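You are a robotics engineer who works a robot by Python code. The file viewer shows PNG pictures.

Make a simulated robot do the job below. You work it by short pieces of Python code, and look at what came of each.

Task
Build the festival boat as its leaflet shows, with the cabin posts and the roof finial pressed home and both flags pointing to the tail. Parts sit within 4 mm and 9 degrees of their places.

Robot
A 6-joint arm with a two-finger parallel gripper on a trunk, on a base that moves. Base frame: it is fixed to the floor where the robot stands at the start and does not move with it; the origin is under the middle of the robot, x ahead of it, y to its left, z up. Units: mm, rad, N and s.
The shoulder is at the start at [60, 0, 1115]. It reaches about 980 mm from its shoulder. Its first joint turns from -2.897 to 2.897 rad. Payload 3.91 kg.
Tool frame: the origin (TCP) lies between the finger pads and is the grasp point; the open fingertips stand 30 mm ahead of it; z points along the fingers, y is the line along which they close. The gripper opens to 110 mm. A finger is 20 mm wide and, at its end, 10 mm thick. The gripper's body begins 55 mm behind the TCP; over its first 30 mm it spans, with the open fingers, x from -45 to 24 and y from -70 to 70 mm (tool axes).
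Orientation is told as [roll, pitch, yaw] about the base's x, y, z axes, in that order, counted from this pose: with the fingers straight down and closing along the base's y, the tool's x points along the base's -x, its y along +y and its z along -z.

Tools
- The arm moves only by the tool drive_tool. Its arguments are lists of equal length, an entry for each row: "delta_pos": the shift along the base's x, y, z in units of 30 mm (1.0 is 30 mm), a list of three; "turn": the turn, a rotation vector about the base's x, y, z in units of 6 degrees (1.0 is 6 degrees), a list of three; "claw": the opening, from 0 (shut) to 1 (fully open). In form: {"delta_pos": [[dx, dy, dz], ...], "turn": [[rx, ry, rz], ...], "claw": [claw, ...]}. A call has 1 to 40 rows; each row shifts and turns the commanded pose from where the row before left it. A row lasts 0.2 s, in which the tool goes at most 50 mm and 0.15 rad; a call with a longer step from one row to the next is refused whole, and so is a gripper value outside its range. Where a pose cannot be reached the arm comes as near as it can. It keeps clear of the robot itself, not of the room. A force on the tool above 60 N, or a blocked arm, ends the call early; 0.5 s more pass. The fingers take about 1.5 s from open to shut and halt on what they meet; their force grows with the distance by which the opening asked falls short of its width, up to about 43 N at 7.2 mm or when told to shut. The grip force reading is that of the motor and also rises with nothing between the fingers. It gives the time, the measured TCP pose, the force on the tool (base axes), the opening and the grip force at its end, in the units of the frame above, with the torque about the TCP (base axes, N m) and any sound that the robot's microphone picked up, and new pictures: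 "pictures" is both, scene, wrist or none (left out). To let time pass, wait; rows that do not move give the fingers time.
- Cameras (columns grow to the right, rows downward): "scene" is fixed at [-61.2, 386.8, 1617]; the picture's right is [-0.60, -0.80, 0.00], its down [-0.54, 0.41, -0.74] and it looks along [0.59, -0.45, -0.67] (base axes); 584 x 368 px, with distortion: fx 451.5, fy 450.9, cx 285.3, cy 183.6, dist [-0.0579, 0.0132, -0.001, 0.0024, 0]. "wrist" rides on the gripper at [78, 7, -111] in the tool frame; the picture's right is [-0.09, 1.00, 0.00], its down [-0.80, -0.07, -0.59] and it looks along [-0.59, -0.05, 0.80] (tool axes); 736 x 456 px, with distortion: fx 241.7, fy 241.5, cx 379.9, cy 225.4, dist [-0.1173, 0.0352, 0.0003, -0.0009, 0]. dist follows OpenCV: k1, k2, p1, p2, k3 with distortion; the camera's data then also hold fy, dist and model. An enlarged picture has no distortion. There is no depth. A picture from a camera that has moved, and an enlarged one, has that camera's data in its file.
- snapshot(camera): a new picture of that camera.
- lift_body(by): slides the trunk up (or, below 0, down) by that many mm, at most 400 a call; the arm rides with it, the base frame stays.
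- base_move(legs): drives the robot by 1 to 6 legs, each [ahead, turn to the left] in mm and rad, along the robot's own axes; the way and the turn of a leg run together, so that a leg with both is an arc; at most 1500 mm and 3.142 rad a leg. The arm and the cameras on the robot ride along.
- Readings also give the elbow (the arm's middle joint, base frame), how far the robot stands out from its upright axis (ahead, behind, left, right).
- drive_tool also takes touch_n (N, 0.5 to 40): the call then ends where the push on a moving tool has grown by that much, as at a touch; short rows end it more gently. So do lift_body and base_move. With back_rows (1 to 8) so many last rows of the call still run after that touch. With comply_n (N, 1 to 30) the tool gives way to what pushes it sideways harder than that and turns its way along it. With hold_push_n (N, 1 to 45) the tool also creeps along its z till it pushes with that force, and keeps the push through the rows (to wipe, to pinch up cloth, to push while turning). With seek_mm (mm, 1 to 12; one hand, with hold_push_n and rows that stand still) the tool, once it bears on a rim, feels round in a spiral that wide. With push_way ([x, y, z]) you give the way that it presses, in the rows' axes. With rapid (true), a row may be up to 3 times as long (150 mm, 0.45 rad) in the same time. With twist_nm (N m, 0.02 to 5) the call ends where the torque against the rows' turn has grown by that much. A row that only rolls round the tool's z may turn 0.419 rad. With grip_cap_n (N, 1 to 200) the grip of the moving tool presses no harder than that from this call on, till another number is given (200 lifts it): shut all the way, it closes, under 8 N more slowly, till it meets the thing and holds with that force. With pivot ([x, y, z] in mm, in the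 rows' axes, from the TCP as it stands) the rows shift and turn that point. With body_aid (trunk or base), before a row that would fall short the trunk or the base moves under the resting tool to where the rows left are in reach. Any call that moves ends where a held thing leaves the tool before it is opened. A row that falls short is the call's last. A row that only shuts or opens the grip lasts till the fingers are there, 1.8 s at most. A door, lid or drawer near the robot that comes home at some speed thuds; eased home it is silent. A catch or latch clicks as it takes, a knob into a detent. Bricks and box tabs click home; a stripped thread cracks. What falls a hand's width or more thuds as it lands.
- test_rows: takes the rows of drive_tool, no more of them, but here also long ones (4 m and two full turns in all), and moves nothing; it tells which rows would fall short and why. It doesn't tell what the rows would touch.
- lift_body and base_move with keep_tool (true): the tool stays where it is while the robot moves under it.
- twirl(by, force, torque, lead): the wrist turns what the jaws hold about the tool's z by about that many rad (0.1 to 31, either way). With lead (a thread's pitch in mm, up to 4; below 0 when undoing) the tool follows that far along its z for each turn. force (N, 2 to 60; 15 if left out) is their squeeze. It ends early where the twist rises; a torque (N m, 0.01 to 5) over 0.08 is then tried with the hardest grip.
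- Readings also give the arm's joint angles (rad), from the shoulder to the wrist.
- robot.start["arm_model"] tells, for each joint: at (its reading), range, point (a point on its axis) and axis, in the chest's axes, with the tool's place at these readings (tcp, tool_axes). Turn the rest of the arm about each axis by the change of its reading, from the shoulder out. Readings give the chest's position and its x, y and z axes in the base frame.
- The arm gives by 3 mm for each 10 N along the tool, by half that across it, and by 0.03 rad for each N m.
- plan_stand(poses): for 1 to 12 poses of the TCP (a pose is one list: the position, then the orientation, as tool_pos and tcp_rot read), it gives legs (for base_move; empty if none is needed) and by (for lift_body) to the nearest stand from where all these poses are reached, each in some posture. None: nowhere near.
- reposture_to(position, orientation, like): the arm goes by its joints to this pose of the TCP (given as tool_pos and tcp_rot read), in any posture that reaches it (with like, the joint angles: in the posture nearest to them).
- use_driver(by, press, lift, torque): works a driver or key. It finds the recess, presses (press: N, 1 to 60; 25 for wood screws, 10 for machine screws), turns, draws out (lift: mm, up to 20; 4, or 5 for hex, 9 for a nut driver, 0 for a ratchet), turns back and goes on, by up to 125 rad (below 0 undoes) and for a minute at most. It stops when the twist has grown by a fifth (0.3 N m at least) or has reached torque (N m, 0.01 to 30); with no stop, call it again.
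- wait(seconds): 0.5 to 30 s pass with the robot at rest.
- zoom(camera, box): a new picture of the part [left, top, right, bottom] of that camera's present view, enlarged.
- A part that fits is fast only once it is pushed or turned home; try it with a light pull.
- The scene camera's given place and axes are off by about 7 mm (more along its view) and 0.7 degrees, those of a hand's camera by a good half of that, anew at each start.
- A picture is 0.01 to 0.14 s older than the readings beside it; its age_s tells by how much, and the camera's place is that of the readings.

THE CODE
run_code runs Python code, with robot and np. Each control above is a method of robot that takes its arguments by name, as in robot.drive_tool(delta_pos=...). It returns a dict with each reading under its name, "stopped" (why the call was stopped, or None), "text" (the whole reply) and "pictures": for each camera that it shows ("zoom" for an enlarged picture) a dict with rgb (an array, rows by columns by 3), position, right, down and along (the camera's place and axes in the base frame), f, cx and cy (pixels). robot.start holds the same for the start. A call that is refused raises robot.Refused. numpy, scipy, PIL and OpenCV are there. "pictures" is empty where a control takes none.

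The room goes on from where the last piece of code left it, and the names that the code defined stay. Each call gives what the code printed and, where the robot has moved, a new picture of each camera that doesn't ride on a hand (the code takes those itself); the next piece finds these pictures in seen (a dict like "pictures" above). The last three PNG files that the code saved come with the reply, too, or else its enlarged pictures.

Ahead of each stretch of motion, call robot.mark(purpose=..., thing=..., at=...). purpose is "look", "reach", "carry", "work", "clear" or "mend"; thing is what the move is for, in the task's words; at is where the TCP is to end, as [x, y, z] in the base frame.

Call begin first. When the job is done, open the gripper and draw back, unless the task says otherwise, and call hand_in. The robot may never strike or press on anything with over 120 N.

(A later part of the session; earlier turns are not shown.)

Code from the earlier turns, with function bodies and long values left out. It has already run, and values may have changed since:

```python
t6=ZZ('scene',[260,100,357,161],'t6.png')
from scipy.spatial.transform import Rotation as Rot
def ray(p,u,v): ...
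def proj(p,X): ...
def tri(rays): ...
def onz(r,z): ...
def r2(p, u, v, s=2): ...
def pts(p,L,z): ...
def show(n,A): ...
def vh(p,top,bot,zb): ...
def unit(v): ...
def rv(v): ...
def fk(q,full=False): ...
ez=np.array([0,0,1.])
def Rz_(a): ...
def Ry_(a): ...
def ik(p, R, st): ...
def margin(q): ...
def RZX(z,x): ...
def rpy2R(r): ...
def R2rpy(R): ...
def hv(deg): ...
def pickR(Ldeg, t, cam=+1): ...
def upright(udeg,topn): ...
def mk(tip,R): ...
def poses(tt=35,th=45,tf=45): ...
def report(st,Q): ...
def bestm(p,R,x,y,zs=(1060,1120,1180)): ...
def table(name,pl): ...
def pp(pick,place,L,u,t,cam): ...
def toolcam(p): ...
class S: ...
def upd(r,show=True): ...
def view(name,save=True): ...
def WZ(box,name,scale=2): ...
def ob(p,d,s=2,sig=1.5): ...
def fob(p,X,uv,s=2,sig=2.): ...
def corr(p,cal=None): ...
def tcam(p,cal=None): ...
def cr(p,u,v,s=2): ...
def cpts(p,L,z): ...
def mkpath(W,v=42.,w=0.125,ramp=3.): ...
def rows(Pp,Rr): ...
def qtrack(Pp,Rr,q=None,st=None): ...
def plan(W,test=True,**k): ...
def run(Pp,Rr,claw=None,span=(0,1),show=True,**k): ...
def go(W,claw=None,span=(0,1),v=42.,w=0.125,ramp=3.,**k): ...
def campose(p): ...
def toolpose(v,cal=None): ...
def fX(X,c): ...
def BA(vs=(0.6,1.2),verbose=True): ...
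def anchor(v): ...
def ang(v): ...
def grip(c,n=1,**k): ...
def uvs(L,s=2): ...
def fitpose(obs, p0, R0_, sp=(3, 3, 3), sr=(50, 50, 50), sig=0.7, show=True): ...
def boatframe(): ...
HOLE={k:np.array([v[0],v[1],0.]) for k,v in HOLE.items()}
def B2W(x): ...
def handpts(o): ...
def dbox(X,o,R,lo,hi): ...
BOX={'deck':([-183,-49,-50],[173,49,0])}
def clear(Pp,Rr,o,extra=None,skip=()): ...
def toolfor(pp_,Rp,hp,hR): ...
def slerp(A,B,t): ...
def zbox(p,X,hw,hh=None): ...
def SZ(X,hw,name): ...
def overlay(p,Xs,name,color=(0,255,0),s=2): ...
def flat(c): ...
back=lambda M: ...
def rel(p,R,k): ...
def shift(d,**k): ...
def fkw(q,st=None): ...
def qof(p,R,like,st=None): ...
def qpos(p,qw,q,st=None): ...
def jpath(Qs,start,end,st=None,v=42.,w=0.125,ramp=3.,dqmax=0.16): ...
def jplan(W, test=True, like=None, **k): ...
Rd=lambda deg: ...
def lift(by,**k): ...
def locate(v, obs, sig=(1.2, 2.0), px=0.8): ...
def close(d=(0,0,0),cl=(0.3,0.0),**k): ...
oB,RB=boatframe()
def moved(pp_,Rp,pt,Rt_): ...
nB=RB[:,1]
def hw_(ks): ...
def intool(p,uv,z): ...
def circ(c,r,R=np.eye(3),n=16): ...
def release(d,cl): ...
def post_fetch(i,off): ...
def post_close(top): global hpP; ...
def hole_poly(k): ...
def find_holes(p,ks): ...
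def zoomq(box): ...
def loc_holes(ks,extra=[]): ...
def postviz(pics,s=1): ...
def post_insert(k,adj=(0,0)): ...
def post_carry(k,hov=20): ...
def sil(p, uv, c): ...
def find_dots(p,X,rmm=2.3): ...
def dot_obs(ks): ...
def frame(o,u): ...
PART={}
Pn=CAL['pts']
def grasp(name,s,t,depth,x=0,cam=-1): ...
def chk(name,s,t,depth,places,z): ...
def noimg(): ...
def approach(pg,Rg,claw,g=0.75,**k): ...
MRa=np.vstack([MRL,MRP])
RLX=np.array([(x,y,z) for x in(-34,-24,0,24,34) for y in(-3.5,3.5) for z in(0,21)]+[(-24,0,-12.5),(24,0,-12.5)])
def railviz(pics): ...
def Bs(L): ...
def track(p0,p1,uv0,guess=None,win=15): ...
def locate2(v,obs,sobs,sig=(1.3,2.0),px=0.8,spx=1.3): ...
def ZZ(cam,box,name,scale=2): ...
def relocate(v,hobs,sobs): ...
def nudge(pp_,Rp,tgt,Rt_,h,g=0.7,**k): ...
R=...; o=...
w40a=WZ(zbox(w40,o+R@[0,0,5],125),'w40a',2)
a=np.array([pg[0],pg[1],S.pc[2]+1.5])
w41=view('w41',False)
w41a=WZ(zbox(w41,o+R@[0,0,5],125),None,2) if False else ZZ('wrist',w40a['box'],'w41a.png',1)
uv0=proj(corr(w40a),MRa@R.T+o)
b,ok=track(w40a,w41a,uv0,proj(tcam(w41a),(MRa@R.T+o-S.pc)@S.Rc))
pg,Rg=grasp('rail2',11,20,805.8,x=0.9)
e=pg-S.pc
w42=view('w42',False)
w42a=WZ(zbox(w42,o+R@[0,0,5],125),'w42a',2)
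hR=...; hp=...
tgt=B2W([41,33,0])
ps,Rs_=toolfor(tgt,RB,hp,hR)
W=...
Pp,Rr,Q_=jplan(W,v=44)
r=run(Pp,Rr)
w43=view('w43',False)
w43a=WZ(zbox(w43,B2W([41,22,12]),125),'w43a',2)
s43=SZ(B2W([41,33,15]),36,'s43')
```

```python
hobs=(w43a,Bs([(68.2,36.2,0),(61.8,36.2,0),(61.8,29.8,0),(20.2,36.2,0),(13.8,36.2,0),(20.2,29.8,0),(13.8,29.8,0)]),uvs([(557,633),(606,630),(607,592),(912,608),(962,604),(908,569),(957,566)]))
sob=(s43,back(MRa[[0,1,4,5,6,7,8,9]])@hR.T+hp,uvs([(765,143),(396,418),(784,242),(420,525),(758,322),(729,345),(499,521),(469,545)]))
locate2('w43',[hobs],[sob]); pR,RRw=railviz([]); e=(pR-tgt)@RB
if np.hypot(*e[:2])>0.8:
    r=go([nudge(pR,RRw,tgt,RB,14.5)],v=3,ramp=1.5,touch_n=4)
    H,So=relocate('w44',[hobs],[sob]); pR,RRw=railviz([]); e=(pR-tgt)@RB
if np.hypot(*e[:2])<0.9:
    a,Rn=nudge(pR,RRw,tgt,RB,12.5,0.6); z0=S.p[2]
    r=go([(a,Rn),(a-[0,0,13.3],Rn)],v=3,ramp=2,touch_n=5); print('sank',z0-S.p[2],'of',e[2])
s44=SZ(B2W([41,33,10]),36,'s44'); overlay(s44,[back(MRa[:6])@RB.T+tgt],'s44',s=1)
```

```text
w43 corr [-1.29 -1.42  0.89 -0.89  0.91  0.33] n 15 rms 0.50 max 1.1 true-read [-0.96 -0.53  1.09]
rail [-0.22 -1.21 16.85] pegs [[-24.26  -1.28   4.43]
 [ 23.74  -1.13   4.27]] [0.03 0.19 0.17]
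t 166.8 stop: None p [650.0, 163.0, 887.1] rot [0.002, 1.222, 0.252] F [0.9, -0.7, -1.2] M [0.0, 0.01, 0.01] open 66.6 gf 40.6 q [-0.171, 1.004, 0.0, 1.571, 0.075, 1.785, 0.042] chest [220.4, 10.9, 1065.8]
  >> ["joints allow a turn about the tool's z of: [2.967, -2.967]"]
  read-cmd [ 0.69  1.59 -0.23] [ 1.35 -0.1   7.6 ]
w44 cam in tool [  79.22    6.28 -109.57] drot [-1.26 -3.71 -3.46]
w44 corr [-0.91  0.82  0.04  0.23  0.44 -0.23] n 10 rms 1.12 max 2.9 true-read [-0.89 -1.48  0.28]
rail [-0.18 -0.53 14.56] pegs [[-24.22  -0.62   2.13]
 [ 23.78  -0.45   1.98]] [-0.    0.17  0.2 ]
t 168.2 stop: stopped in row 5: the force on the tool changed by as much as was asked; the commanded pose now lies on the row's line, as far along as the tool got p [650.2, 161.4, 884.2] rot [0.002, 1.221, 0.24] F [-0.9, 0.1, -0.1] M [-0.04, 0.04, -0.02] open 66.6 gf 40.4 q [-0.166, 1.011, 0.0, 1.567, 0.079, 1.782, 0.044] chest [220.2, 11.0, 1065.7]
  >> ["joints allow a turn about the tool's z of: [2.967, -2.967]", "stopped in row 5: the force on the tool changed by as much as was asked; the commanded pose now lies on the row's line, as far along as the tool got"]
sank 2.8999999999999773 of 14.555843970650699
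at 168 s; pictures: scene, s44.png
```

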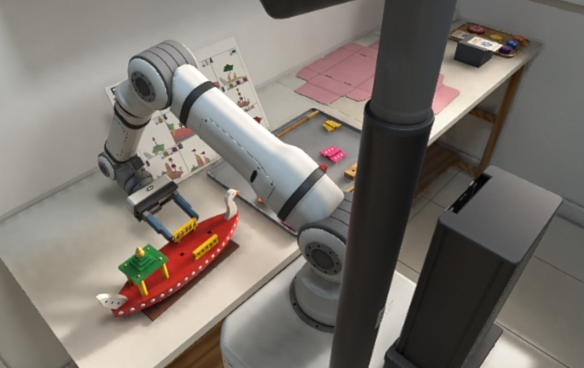

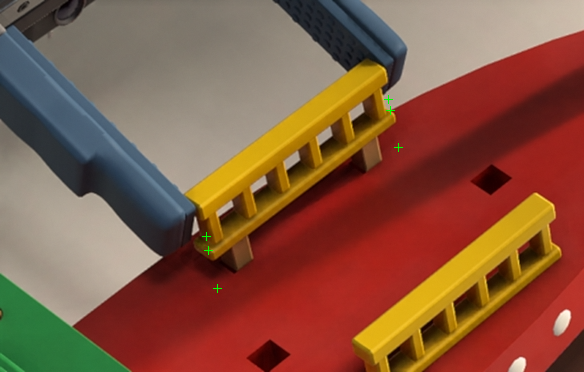

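```python
w45=view('w45',False); anchor('w45')
w45a=WZ(zbox(w45,B2W([41,33,2]),62),'w45a',2); s45=SZ(B2W([41,33,5]),22,'s45')
overlay(s45,[np.vstack([hole_poly(k) for k in('r3','r4')])],'s45',s=2)
```

```text
w45 cam in tool [  77.89    7.57 -110.64] drot [ 0.37 -0.43 -0.99]
at 168 s; pictures: w45a.png, s45.png
```

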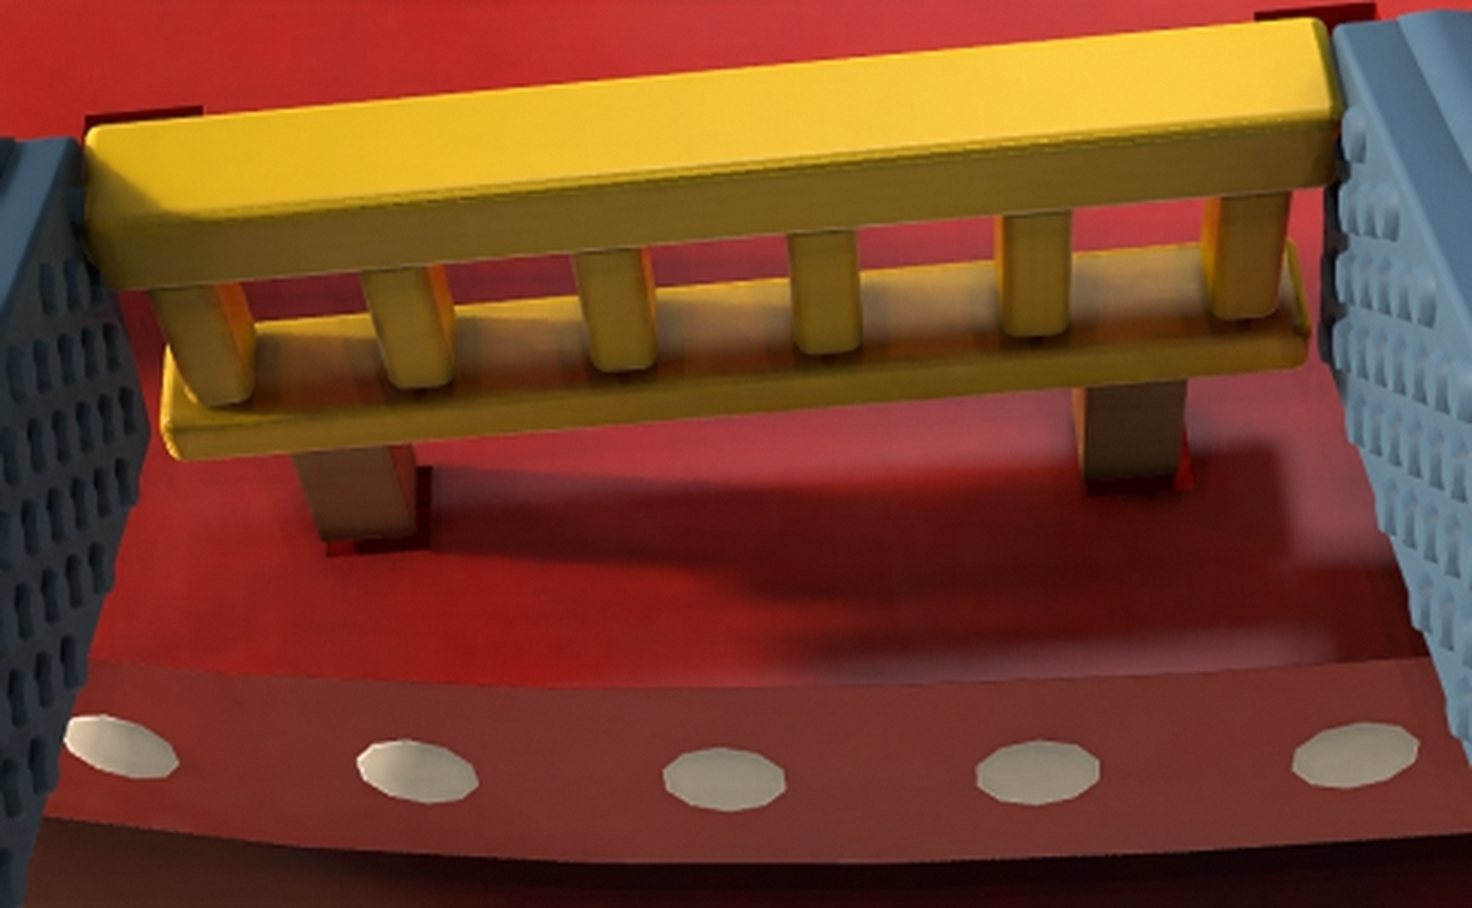

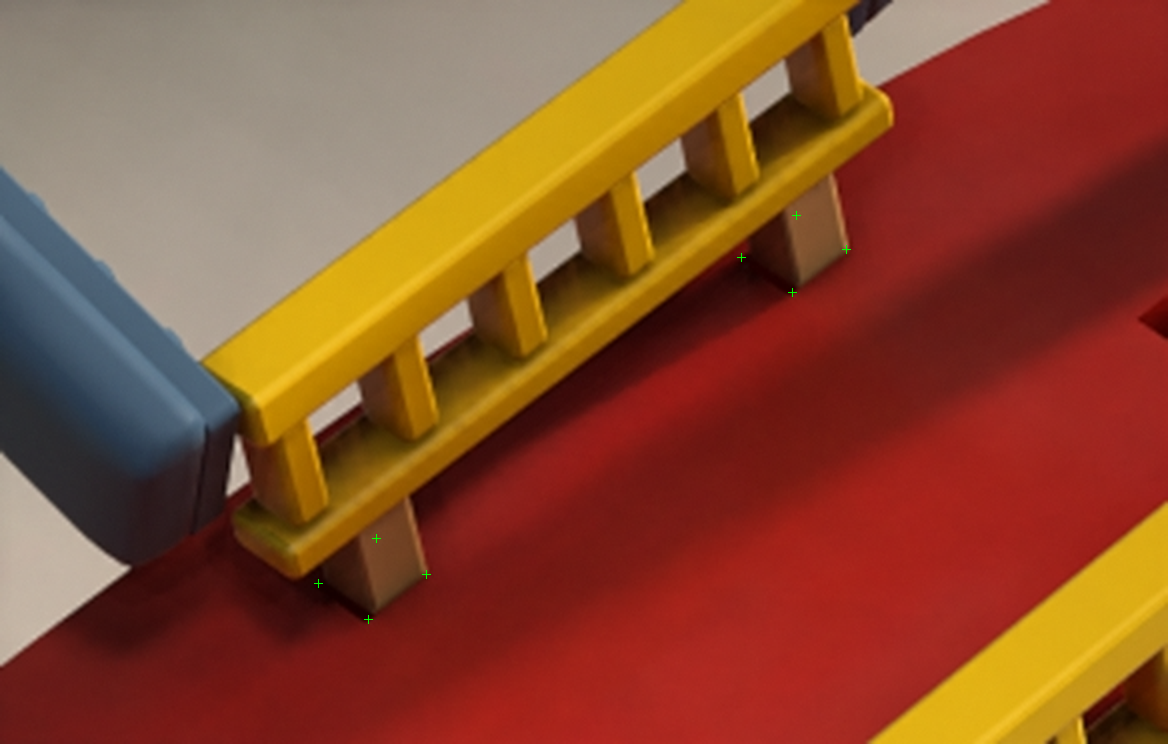

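```python
robot.mark(purpose='mend',thing='rail',at=(S.pc-[0,0,12]).tolist())
d1=RB@[-0.5,0.15,0]; z0=S.p[2]
r=go([(S.pc+d1+[0,0,-0.5],S.Rc),(S.pc+d1+[0,0,-13],S.Rc)],v=3,ramp=3,touch_n=7); print('sank',z0-S.p[2])
s46=SZ(B2W([41,33,10]),36,'s46'); overlay(s46,[back(MRa[:6])@RB.T+tgt],'s46',s=1)
```

```text
t 170.5 stop: stopped in row 8: the force on the tool changed by as much as was asked; the commanded pose now lies on the row's line, as far along as the tool got p [649.7, 162.8, 873.1] rot [-0.004, 1.224, 0.236] F [-1.1, 0.1, 0.7] M [0.01, 0.05, 0.03] open 66.6 gf 40.1 q [-0.168, 1.035, 0.0, 1.553, 0.079, 1.775, 0.045] chest [220.2, 10.8, 1065.7]
  >> ["joints allow a turn about the tool's z of: [2.967, -2.967]", "stopped in row 8: the force on the tool changed by as much as was asked; the commanded pose now lies on the row's line, as far along as the tool got"]
sank 11.100000000000023
at 170 s; pictures: scene, s46.png
```

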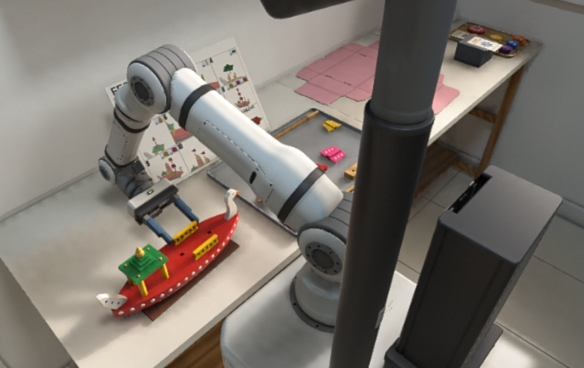

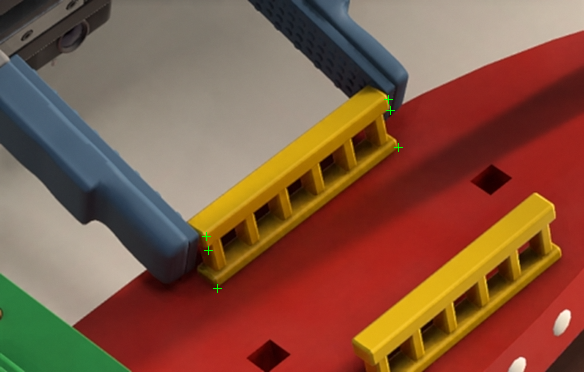

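```python
S.pc=S.p+[0,-1.1,0.6]
BOX['railF']=([7,29,0],[75,37,21])
pg,Rg=grasp('mastL',62,20,806.3); pre=pg+[0,0,20]
robot.mark(purpose='clear',thing='rail',at=(S.pc+[0,0,40]).tolist())
grip(0.69)
up=S.pc+8*nB+[0,0,36]
W=[(up,S.Rc),(np.array([700,60,965.]),0.2),(np.array([770,-210,950.]),0.7),(pre+[-8,3,45],Rg),(pre,Rg)]
Pp,Rr,Q_=jplan(W,v=46,like=(3,np.array([.7,1,0,1.2,-0.4,.7,1.2]))); clear(Pp[2:],Rr[2:],76)
robot.mark(purpose='reach',thing='long mast',at=pg.tolist())
r=run(Pp,Rr,claw=0.18,span=(0.25,0.8))
w47=view('w47',False); anchor('w47')
o,R=PART['mastL']; w47a=WZ(zbox(w47,o+R@[0,0,62],150,120),'w47a',2); w47b=WZ(zbox(w47,o+R@[0,0,45],60),'w47b',2)
```

```text
t 171.0 stop: None p [649.7, 162.9, 873.0] rot [-0.024, 1.22, 0.218] F [0.2, -0.2, -0.9] M [-0.05, 0.01, 0.03] open 75.9 gf 0.1 q [-0.169, 1.033, 0.0, 1.555, 0.077, 1.77, 0.052] chest [220.3, 10.9, 1065.7]
  >> ['mean force: [0.0, 0.21, 0.94]', "joints allow a turn about the tool's z of: [2.967, -2.967]"]
rows 23 min margin 0.18 min|q6| 0.70 end q [ 0.67  0.98  0.    1.28 -0.42  0.7   1.19]
every row is in reach
close: {('finger', 'railF'): (14.0, 0), ('finger', 'table'): (20.3, 21)}
t 176.2 stop: None p [868.6, -374.2, 857.7] rot [0.001, -0.355, -1.401] F [-1.0, -0.6, -0.5] M [0.0, 0.0, 0.03] open 20.0 gf 0.2 q [0.667, 0.984, 0.0, 1.279, -0.433, 0.695, 1.197] chest [220.2, 10.8, 1065.8]
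  >> ["joints allow a turn about the tool's z of: [1.745, -4.189]"]
  read-cmd [ 0.07 -0.83 -0.21] [-5.69 -1.94 -3.75]
w47 cam in tool [  78.69    6.16 -112.24] drot [-1.35 -1.52 -0.8 ]
at 176 s; pictures: scene, w47a.png, w47b.png
```

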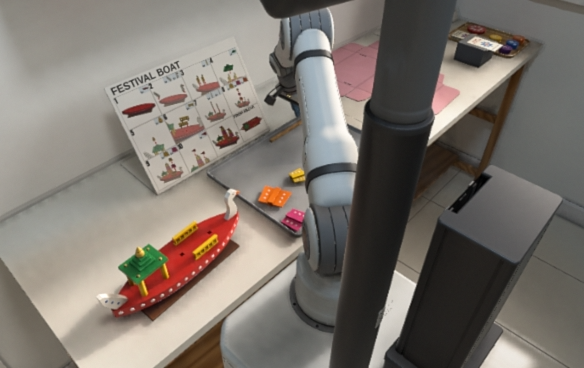

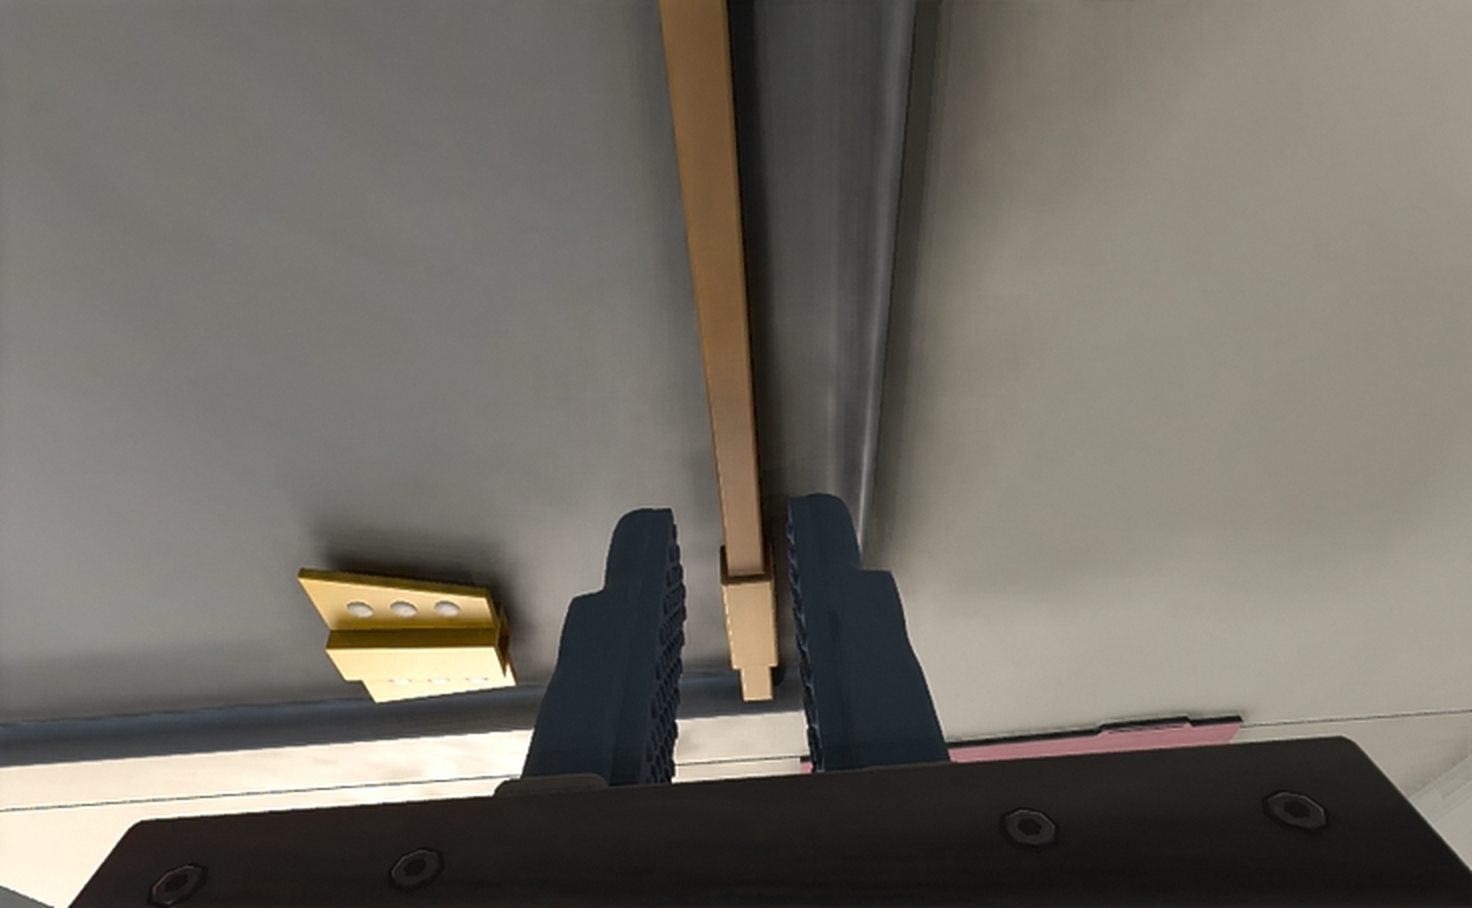

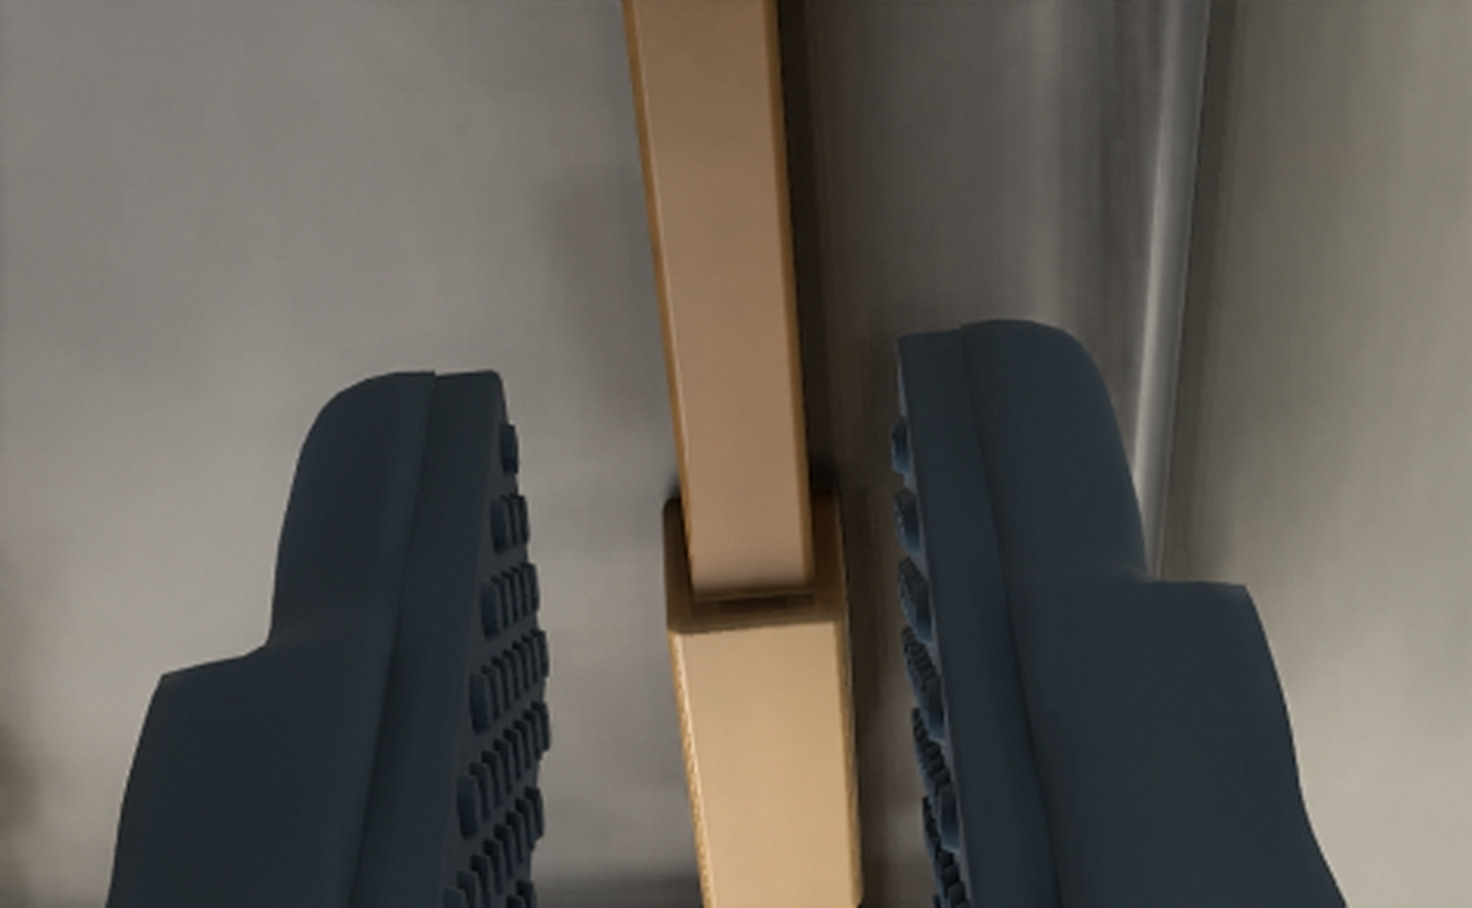

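```python
w47c=WZ(zbox(w47,o+R@[0,0,195],70),'w47c',1)
dd={'z4':(359,609),'z5':(402,609),'z6':(447,608)}
locate2('w47',[(w47a,np.array([Pn[k] for k in dd]),uvs(list(dd.values())))]+dot_obs(['y1','y2','y3','y4','y5','y6']),[])
for n,a_,b_ in(('c35 near',cr(w47b,668,633),(584,218)),('c35 far',cr(w47b,847,618),(555,203)),('c0 near',cr(w47a,733,669),(668,166)),('c0 far',cr(w47a,778,666),(639,149)),('peg near',cr(w47a,744,702),(709,139)),('peg far',cr(w47a,773,700),(689,127))):
    X,e=tri([a_,cr(t6,*b_)]); print(n,X,(X-o)@R,e)
```

```text
dots []
w47 corr [ 0.86  0.44  0.63  0.22 -0.52  0.01] n 3 rms 0.58 max 1.1 true-read [0.18 0.35 0.86]
c35 near [ 870.74 -412.26  814.88] [ 4.55  4.28 33.58] [0.66, 0.66]
c35 far [ 882.86 -412.22  813.29] [-7.39  2.69 31.52] [0.61, 0.61]
c0 near [ 876.23 -446.02  815.26] [ 4.99  4.66 -0.62] [0.56, 0.56]
c0 far [ 888.1  -445.71  814.52] [-6.76  3.92 -2.37] [0.36, 0.36]
peg near [ 880.99 -464.63  814.12] [  3.52   3.52 -19.77] [0.41, 0.41]
peg far [ 889.24 -464.47  813.65] [ -4.63   3.05 -21.04] [0.22, 0.22]
at 176 s; pictures: w47c.png
```

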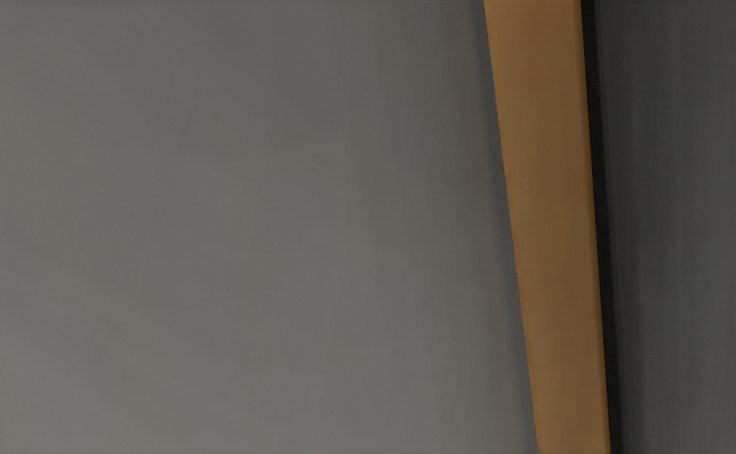

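```python
E1=cpts(w47b,[(693,595),(813,586)],813.2); E2=cpts(w47c,[(484,0),(581,0)],812.2); print('widths',np.linalg.norm(E1[0]-E1[1]),np.linalg.norm(E2[0]-E2[1]))
Cc=cpts(w47b,[(668,633),(847,618)],814.9); C0=cpts(w47a,[(733,669),(778,666)],815.2); Pe=cpts(w47a,[(744,702),(773,700)],813.6)
u=unit(E2.mean(0)-E1.mean(0)); x=unit(np.cross(ez,u)); R=np.stack([x,np.cross(u,x),u],1)
o=E1.mean(0)-[0,0,3.9]; o=o+u*((Cc.mean(0)-o)@u-35); print(o,ang(u),(np.vstack([E1,E2,Cc,C0,Pe])-o)@R)
PART['mastL']=(o,R)
print('rim',(cpts(w47b,[(1060,200),(1140,200),(1193,200)],817)-o)@R)
pg,Rg=grasp('mastL',62,20,805.6)
e=pg-S.pc; print(e); r=go([(S.pc+e*[0.8,0.8,0.35],slerp(S.Rc,Rg,0.8)),(S.pc+e*[0.8,0.8,1],slerp(S.Rc,Rg,0.8))],claw=0.145,span=(0,0.5),v=6,ramp=1.5,touch_n=3)
if not r['stopped']: close((0,0,0),(0.08,0.0))
w48=view('w48',False); w48a=WZ(zbox(w48,o+R@[0,0,62],150,120),'w48a',1); w48b=WZ(zbox(w48,o+R@[0,0,25],60),'w48b',2)
```

```text
widths 8.007979422562046 4.021516327155133
[ 888.43 -445.3   809.59] 109.13676803004633 [[  3.94   3.91  37.32]
 [ -3.94   3.89  35.91]
 [  1.94   3.9  164.8 ]
 [ -1.94   3.9  163.78]
 [  6.07   5.59  35.97]
 [ -5.75   5.58  34.03]
 [ 11.91   5.63   2.19]
 [  0.33   5.61   0.05]
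 [ 13.62   3.88 -17.46]
 [  5.56   3.87 -18.9 ]]
rim [[-24.87   7.95  68.58]
 [-29.14   7.94  67.34]
 [-31.97   7.93  66.52]]
[ -4.04  -3.18 -21.35]
t 177.8 stop: stopped in row 6: the force on the tool changed by as much as was asked; the commanded pose now lies on the row's line, as far along as the tool got p [864.9, -376.4, 845.9] rot [-0.003, -0.351, -1.259] F [-0.1, -1.1, -0.7] M [-0.02, 0.01, -0.03] open 15.6 gf 0.1 q [0.682, 0.984, 0.0, 1.316, -0.41, 0.62, 1.044] chest [220.2, 10.9, 1065.7]
  >> ["joints allow a turn about the tool's z of: [1.92, -4.014]", "stopped in row 6: the force on the tool changed by as much as was asked; the commanded pose now lies on the row's line, as far along as the tool got"]
w48 cam in tool [  78.54    7.72 -112.27] drot [-1.28  0.26 -3.29]
at 178 s; pictures: scene, w48a.png, w48b.png
```

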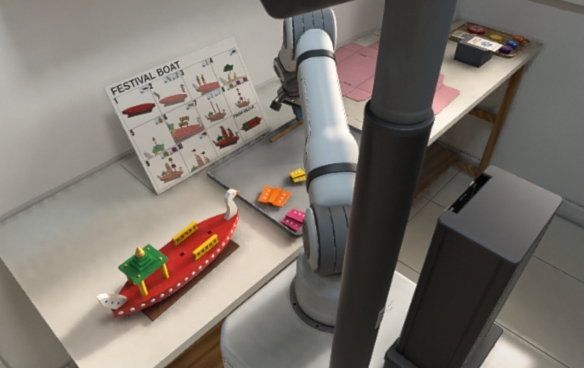

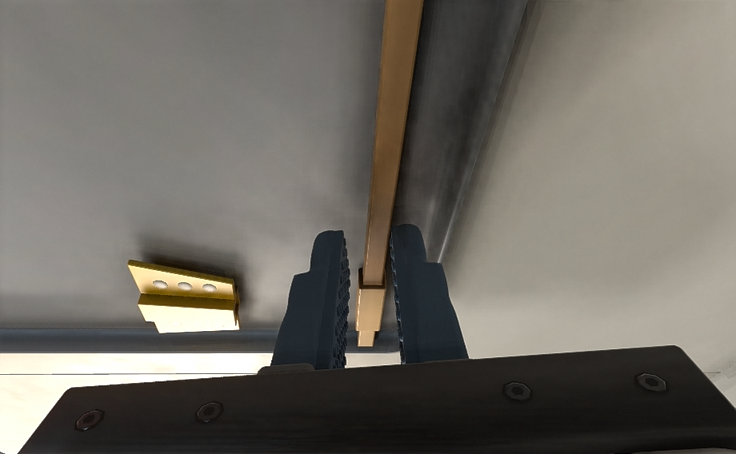

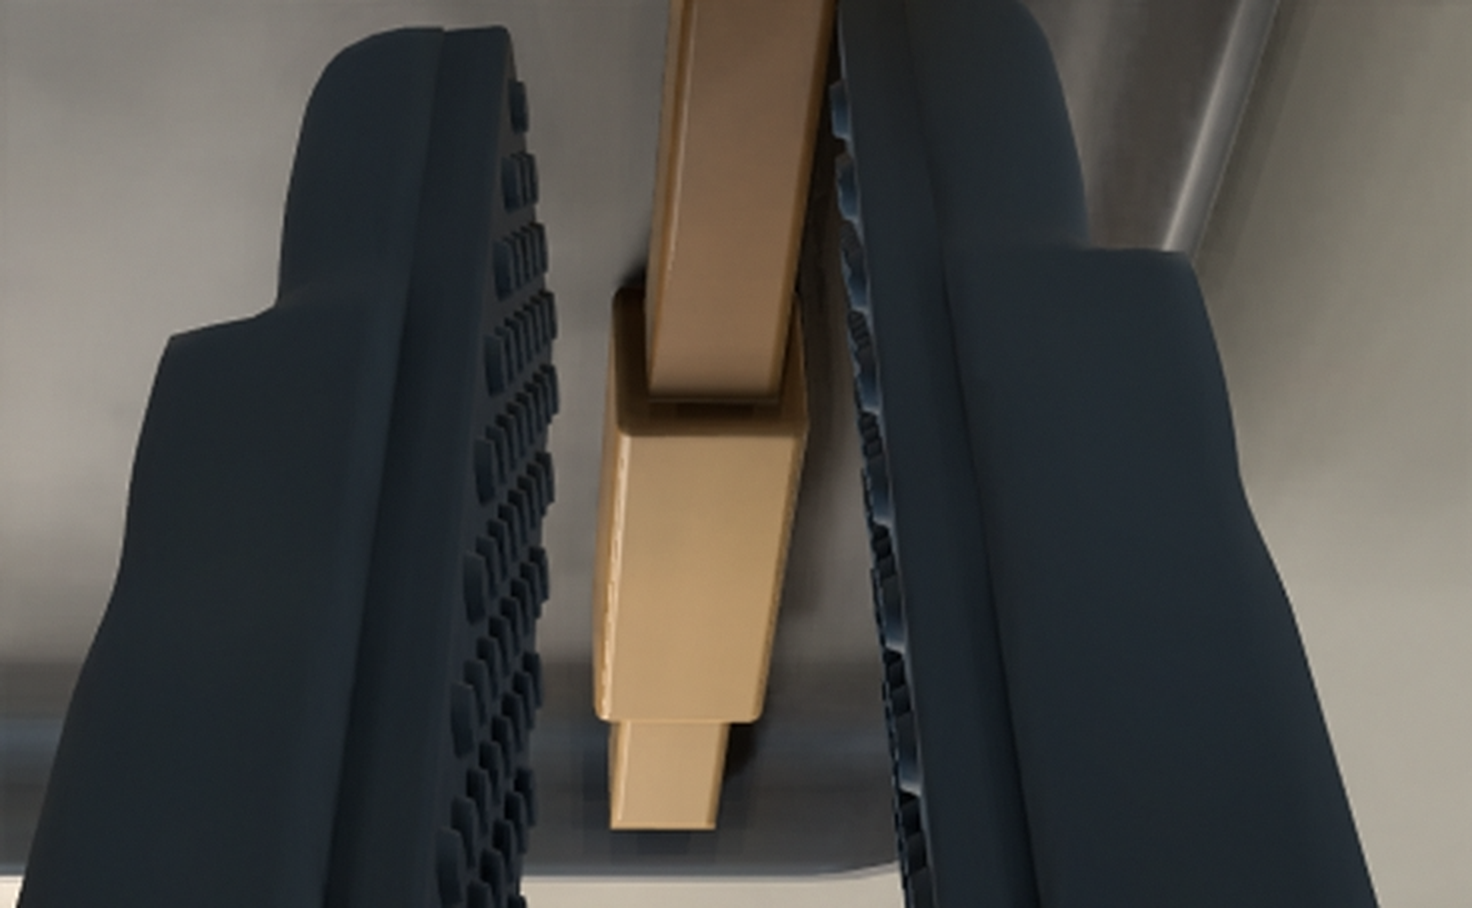

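```python
E2=np.array([onz(cr(w47c,u_,0,1),812.2) for u_ in(484,581)]); print('width',np.linalg.norm(E2[0]-E2[1]))
u=unit(E2.mean(0)-E1.mean(0)); x=unit(np.cross(ez,u)); R=np.stack([x,np.cross(u,x),u],1)
o=E1.mean(0)-[0,0,3.9]; o=o+u*((Cc.mean(0)-o)@u-35); print(o,ang(u),(np.vstack([E1,E2,Cc,C0,Pe])-o)@R)
PART['mastL']=(o,R); MM=(np.vstack([E1,Cc,C0,Pe])-o)@R
uv48=uvs([(651,396),(779,396),(618,435),(805,435),(596,721),(760,722),(613,829),(715,829)])
dd={'z4':(160,285),'z5':(185,286.5),'z6':(210,288)}
locate2('w48',[(w48b,MM@R.T+o,uv48),(w48a,np.array([Pn[k] for k in dd]),uvs(list(dd.values()),1))],[])
pg,Rg=grasp('mastL',62,20,805.6); e=pg-S.pc; print(e)
assert abs(ang(u)-100)<1.5
robot.mark(purpose='mend',thing='long mast',at=pg.tolist())
r=go([(S.pc+e*[0.9,0.9,0]+[0,0,1.5],Rg)],v=4,w=0.06,ramp=1)
w49=view('w49',False); w49b=WZ(zbox(w49,o+R@[0,0,25],60),'w49b',1)
b,ok=track(w48b,w49b,uv48,proj(tcam(w49b),(MM@R.T+o-S.pc)@S.Rc)); locate2('w49',[(w49b,(MM@R.T+o)[ok],b[ok])],[])
print('to go',(pg-S.pc)@R,np.degrees(Rot.from_matrix(Rg@S.Rc.T).as_rotvec())); overlay(w49b,[MM@R.T+o],'w49b',s=1)
```

```text
width 8.147749686643165
[ 882.24 -446.86  809.6 ] 99.13880609283278 [[  4.     3.9   36.63]
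 [ -4.     3.9   36.61]
 [  4.06   3.9  160.84]
 [ -4.06   3.9  160.16]
 [  5.87   5.59  34.93]
 [ -6.11   5.59  35.07]
 [  5.75   5.61   0.65]
 [ -6.02   5.61   0.55]
 [  4.02   3.85 -19.  ]
 [ -4.16   3.85 -19.02]]
w48 corr [ 0.3   0.1  -0.79  0.26  0.36 -0.38] n 11 rms 1.12 max 2.3 true-read [0.45 1.83 1.42]
[  5.41  -0.95 -10.11]
t 179.1 stop: None p [872.3, -377.4, 846.7] rot [-0.005, -0.349, -1.417] F [-0.3, -0.7, 1.2] M [-0.01, -0.02, -0.01] open 15.6 gf 0.1 q [0.67, 1.012, 0.0, 1.25, -0.429, 0.707, 1.21] chest [220.2, 10.8, 1065.8]
  >> ["joints allow a turn about the tool's z of: [1.745, -4.189]"]
  read-cmd [ 2.08 -1.97 -2.12] [-0.67  4.65 -7.42]
w49 cam in tool [  79.63    4.56 -110.62] drot [-1.43 -1.24 -2.67]
w49 corr [ 0.83  1.74 -1.17  1.57 -2.39  0.86] n 7 rms 1.11 max 2.6 true-read [-1.36  1.1   1.25]
to go [  0.06 -10.73   0.88] [ 0.04 -0.07  0.31]
at 179 s; pictures: scene, w49b.png
```

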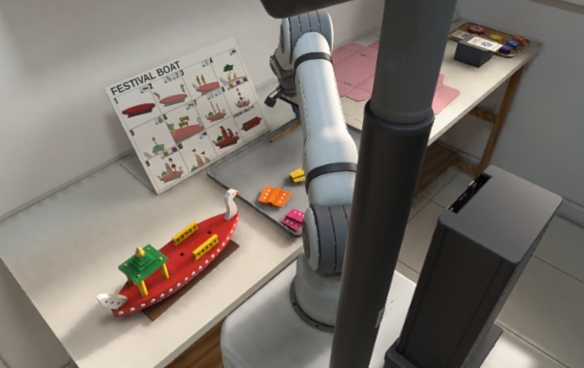

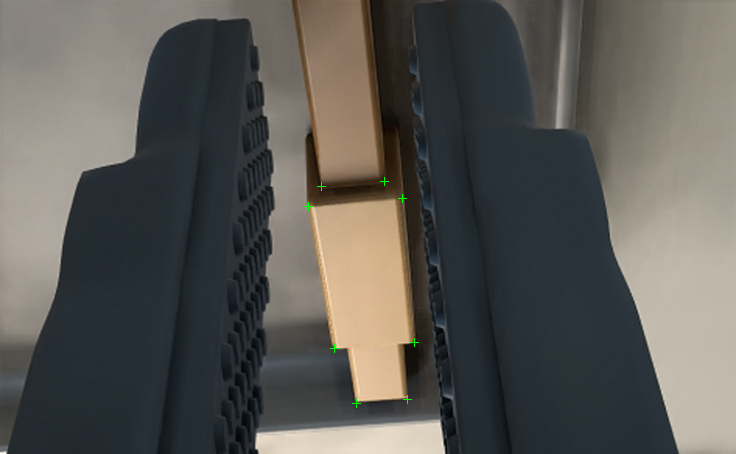

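```python
robot.mark(purpose='reach',thing='long mast',at=pg.tolist())
r=go([(S.pc+[0,0,-10.7],S.Rc)],v=5,ramp=1.5,touch_n=3)
if not r['stopped'] or S.p[2]<838.5: close((0,0,0),(0.08,0.0))
w50=view('w50',False); w50a=WZ(zbox(w50,o+R@[0,0,80],150,120),'w50a',1); w50b=WZ(zbox(w50,o+R@[0,0,25],60),'w50b',2)
```

```text
t 180.2 stop: None p [870.0, -377.3, 835.4] rot [-0.005, -0.349, -1.417] F [0.1, 0.3, -0.3] M [-0.01, 0.02, -0.02] open 15.6 gf 0.0 q [0.67, 1.028, 0.0, 1.253, -0.438, 0.691, 1.22] chest [220.4, 10.7, 1065.8]
  >> ["joints allow a turn about the tool's z of: [1.745, -4.189]"]
  read-cmd [-0.94 -1.   -1.85] [-0.04  3.52 -2.01]
t 180.9 stop: None p [870.2, -377.3, 835.2] rot [-0.005, -0.349, -1.417] F [0.0, -0.1, 0.1] M [-0.01, 0.0, 0.0] open 6.9 gf 43.1 q [0.67, 1.03, 0.0, 1.251, -0.438, 0.691, 1.22] chest [220.2, 10.8, 1065.8]
w50 cam in tool [  78.03    6.78 -113.13] drot [-0.71 -2.93 -1.37]
at 181 s; pictures: scene, w50a.png, w50b.png
```

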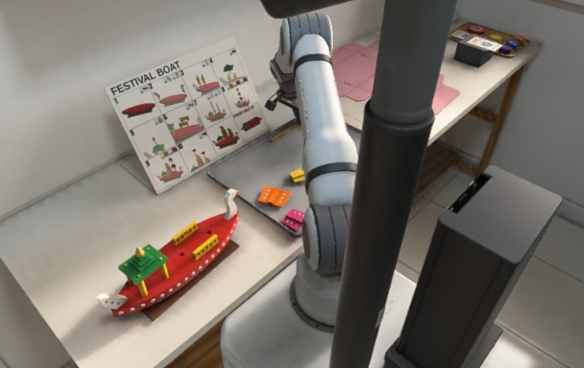

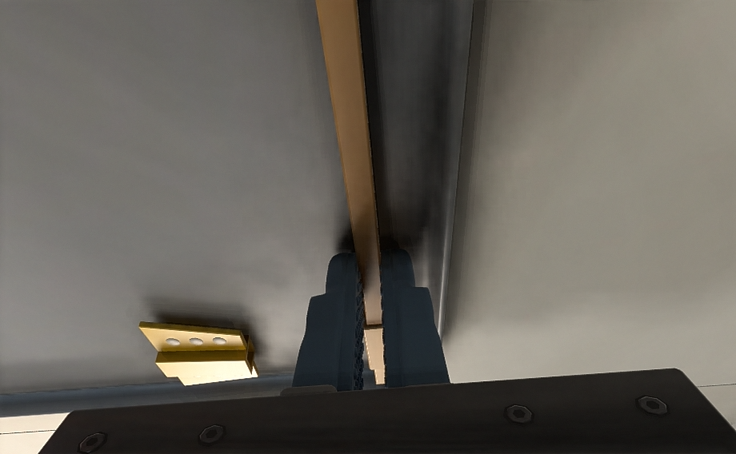

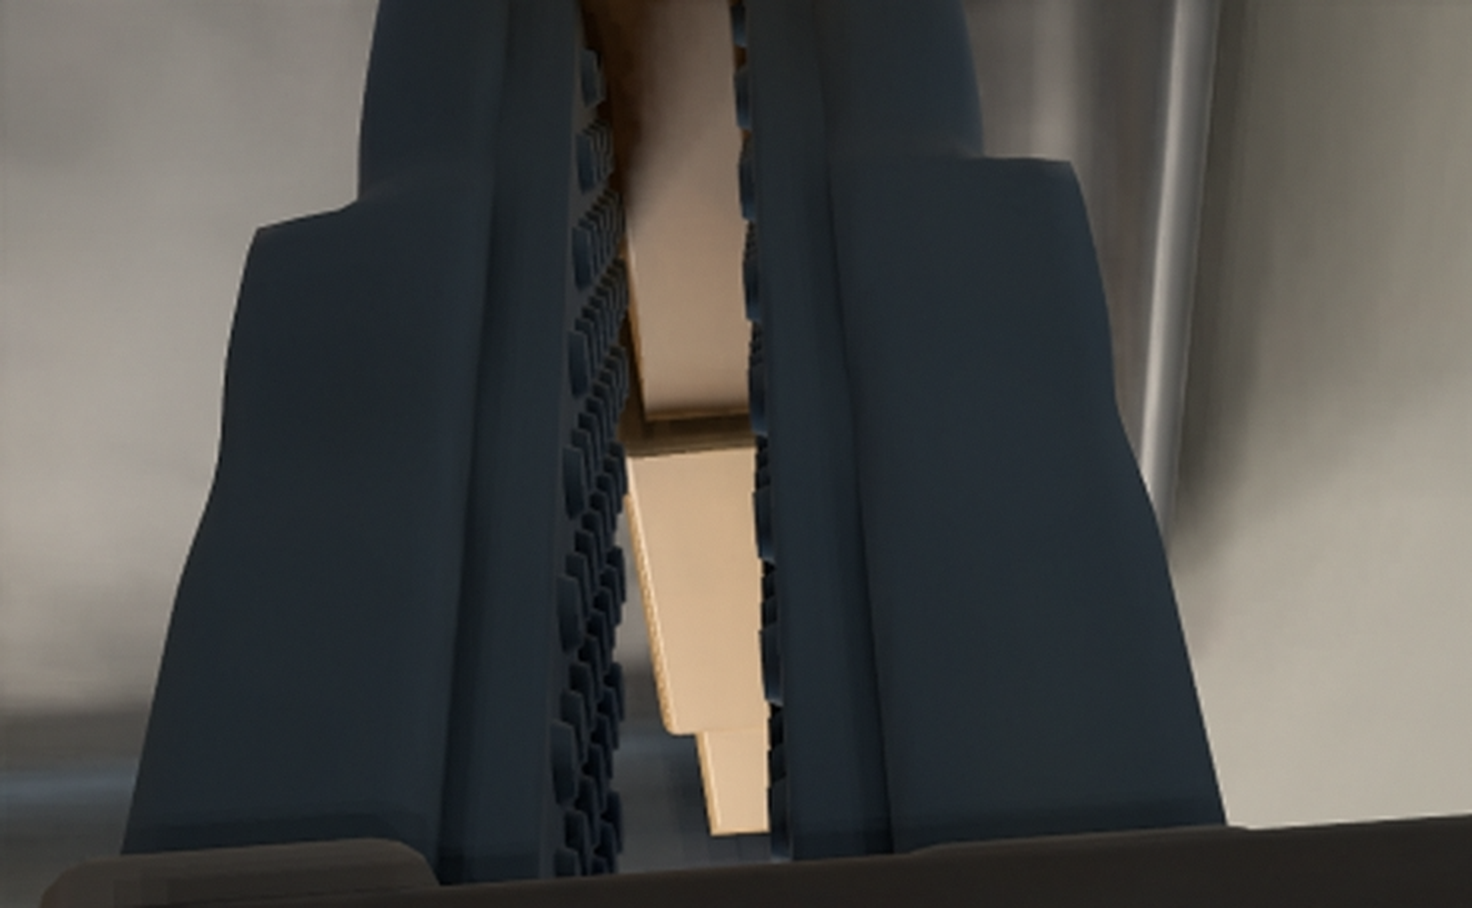

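```python
def snap_hand(hp,hR):   # pads centre the part and square it to the closing axis
    x=np.array([0,np.sign(hR[1,0]),0.]); z=hR[:,2].copy(); z[1]=0; z=unit(z); hp=hp.copy(); hp[1]=0; return hp,np.stack([x,np.cross(z,x),z],1)
hp,hR=snap_hand(S.Rc.T@(o-S.pc),S.Rc.T@R)
hp,hR=fitpose([(tcam(w50b),MM[[0,2,4,6]],uvs([(646,417),(627,459),(667,734),(712,835)]))],hp,hR,sp=(0.3,0.6,2),sr=(6,3,5))
tgt=B2W(HOLE['m1']); ps,Rs_=toolfor(tgt,RB,hp,hR)
MX=np.array([(x,y,z) for x in(-6,6) for y in(-6,6) for z in(-20,0,35,100,150,205)])
W=[(S.pc+[-4,0,35],S.Rc),(np.array([800,-280,950.]),0.3),(np.array([705,-10,1020.]),0.75),(ps+[22,-18,75],Rs_),(ps+ez*27+[-1,-2,0],Rs_)]
Pp,Rr,Q_=jplan(W,v=42); clear(Pp[2:],Rr[2:],8,extra=MX@hR.T+hp); clear([ps],[Rs_],24); noimg()
```

```text
fit d [-0.02 -0.06 -1.23 -1.35 -4.48  1.54] sd [0.08 0.46 0.8  3.35 1.7  4.95] res px [ 3.1  0.7 -5.1 -0.3  2.4 -1.4 -0.1  1. ]
rows 23 min margin 0.09 min|q6| 0.69 end q [-0.24  0.84  0.    1.72  0.15  1.81  0.09]
every row is in reach
close: {('finger', 'table'): (27.4, 0), ('part', 'table'): (23.6, 0), ('part', 'railF'): (19.6, 19), ('part', 'deck'): (7.0, 21), ('part', 'railN'): (21.5, 21)}
close: {('finger', 'roof'): (24.4, 0)}
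at 181 s; pictures: scene, n.png
```

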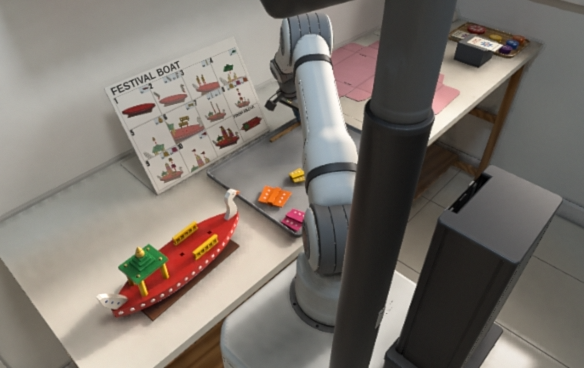

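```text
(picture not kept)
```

```python
robot.mark(purpose='carry',thing='long mast',at=ps.tolist())
r=run(Pp,Rr)
w51=view('w51',False); anchor('w51')
w51a=WZ(zbox(w51,B2W([20,-10,20]),130),'w51a',2); s51=SZ(B2W([0,0,30]),40,'s51'); s51b=SZ(B2W([0,0,215]),30,'s51b')
def partviz(pics,s=2):
    pR,RRw=S.pc+S.Rc@hp,S.Rc@hR; print('part',(pR-tgt)@RB,np.degrees(Rot.from_matrix(RB.T@RRw).as_rotvec()))
    for p,n,M in pics: overlay(p,[M@RRw.T+pR],n,s=s)
    return pR,RRw
MS=np.array([(x,-abs(x),z) for x,z in((-5.9,35),(5.9,35),(-5.9,0),(5.9,0),(-4,-19),(4,-19))]+[(-5.9,5.9,0),(-4,4,-19)])
MTOP=np.array([(x,y,203) for x in(-4,4) for y in(-4,4)])
pR,RRw=partviz([(s51,'s51',MS)]); partviz([(s51b,'s51b',MTOP)],s=1)
overlay(w51a,[np.vstack([hole_poly(k) for k in('m1','m2')]),MM@RRw.T+pR],'w51a')
```

```text
t 185.9 stop: None p [605.6, 190.0, 948.4] rot [0.017, 1.232, 0.255] F [0.7, 1.3, -0.4] M [-0.05, 0.01, -0.01] open 6.9 gf 43.1 q [-0.239, 0.84, 0.0, 1.723, 0.152, 1.803, 0.082] chest [220.3, 10.9, 1065.8]
  >> ["joints allow a turn about the tool's z of: [2.793, -2.967]"]
  read-cmd [-0.5  -0.76 -1.32] [ 0.18  4.18 -1.65]
w51 cam in tool [  79.12    7.26 -110.56] drot [ 0.34 -0.68 -1.1 ]
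part [ 1.8  -3.12 26.65] [-0.21  0.06 -0.17]
part [ 1.8  -3.12 26.65] [-0.21  0.06 -0.17]
at 186 s; pictures: scene, s51.png, s51b.png, w51a.png
```

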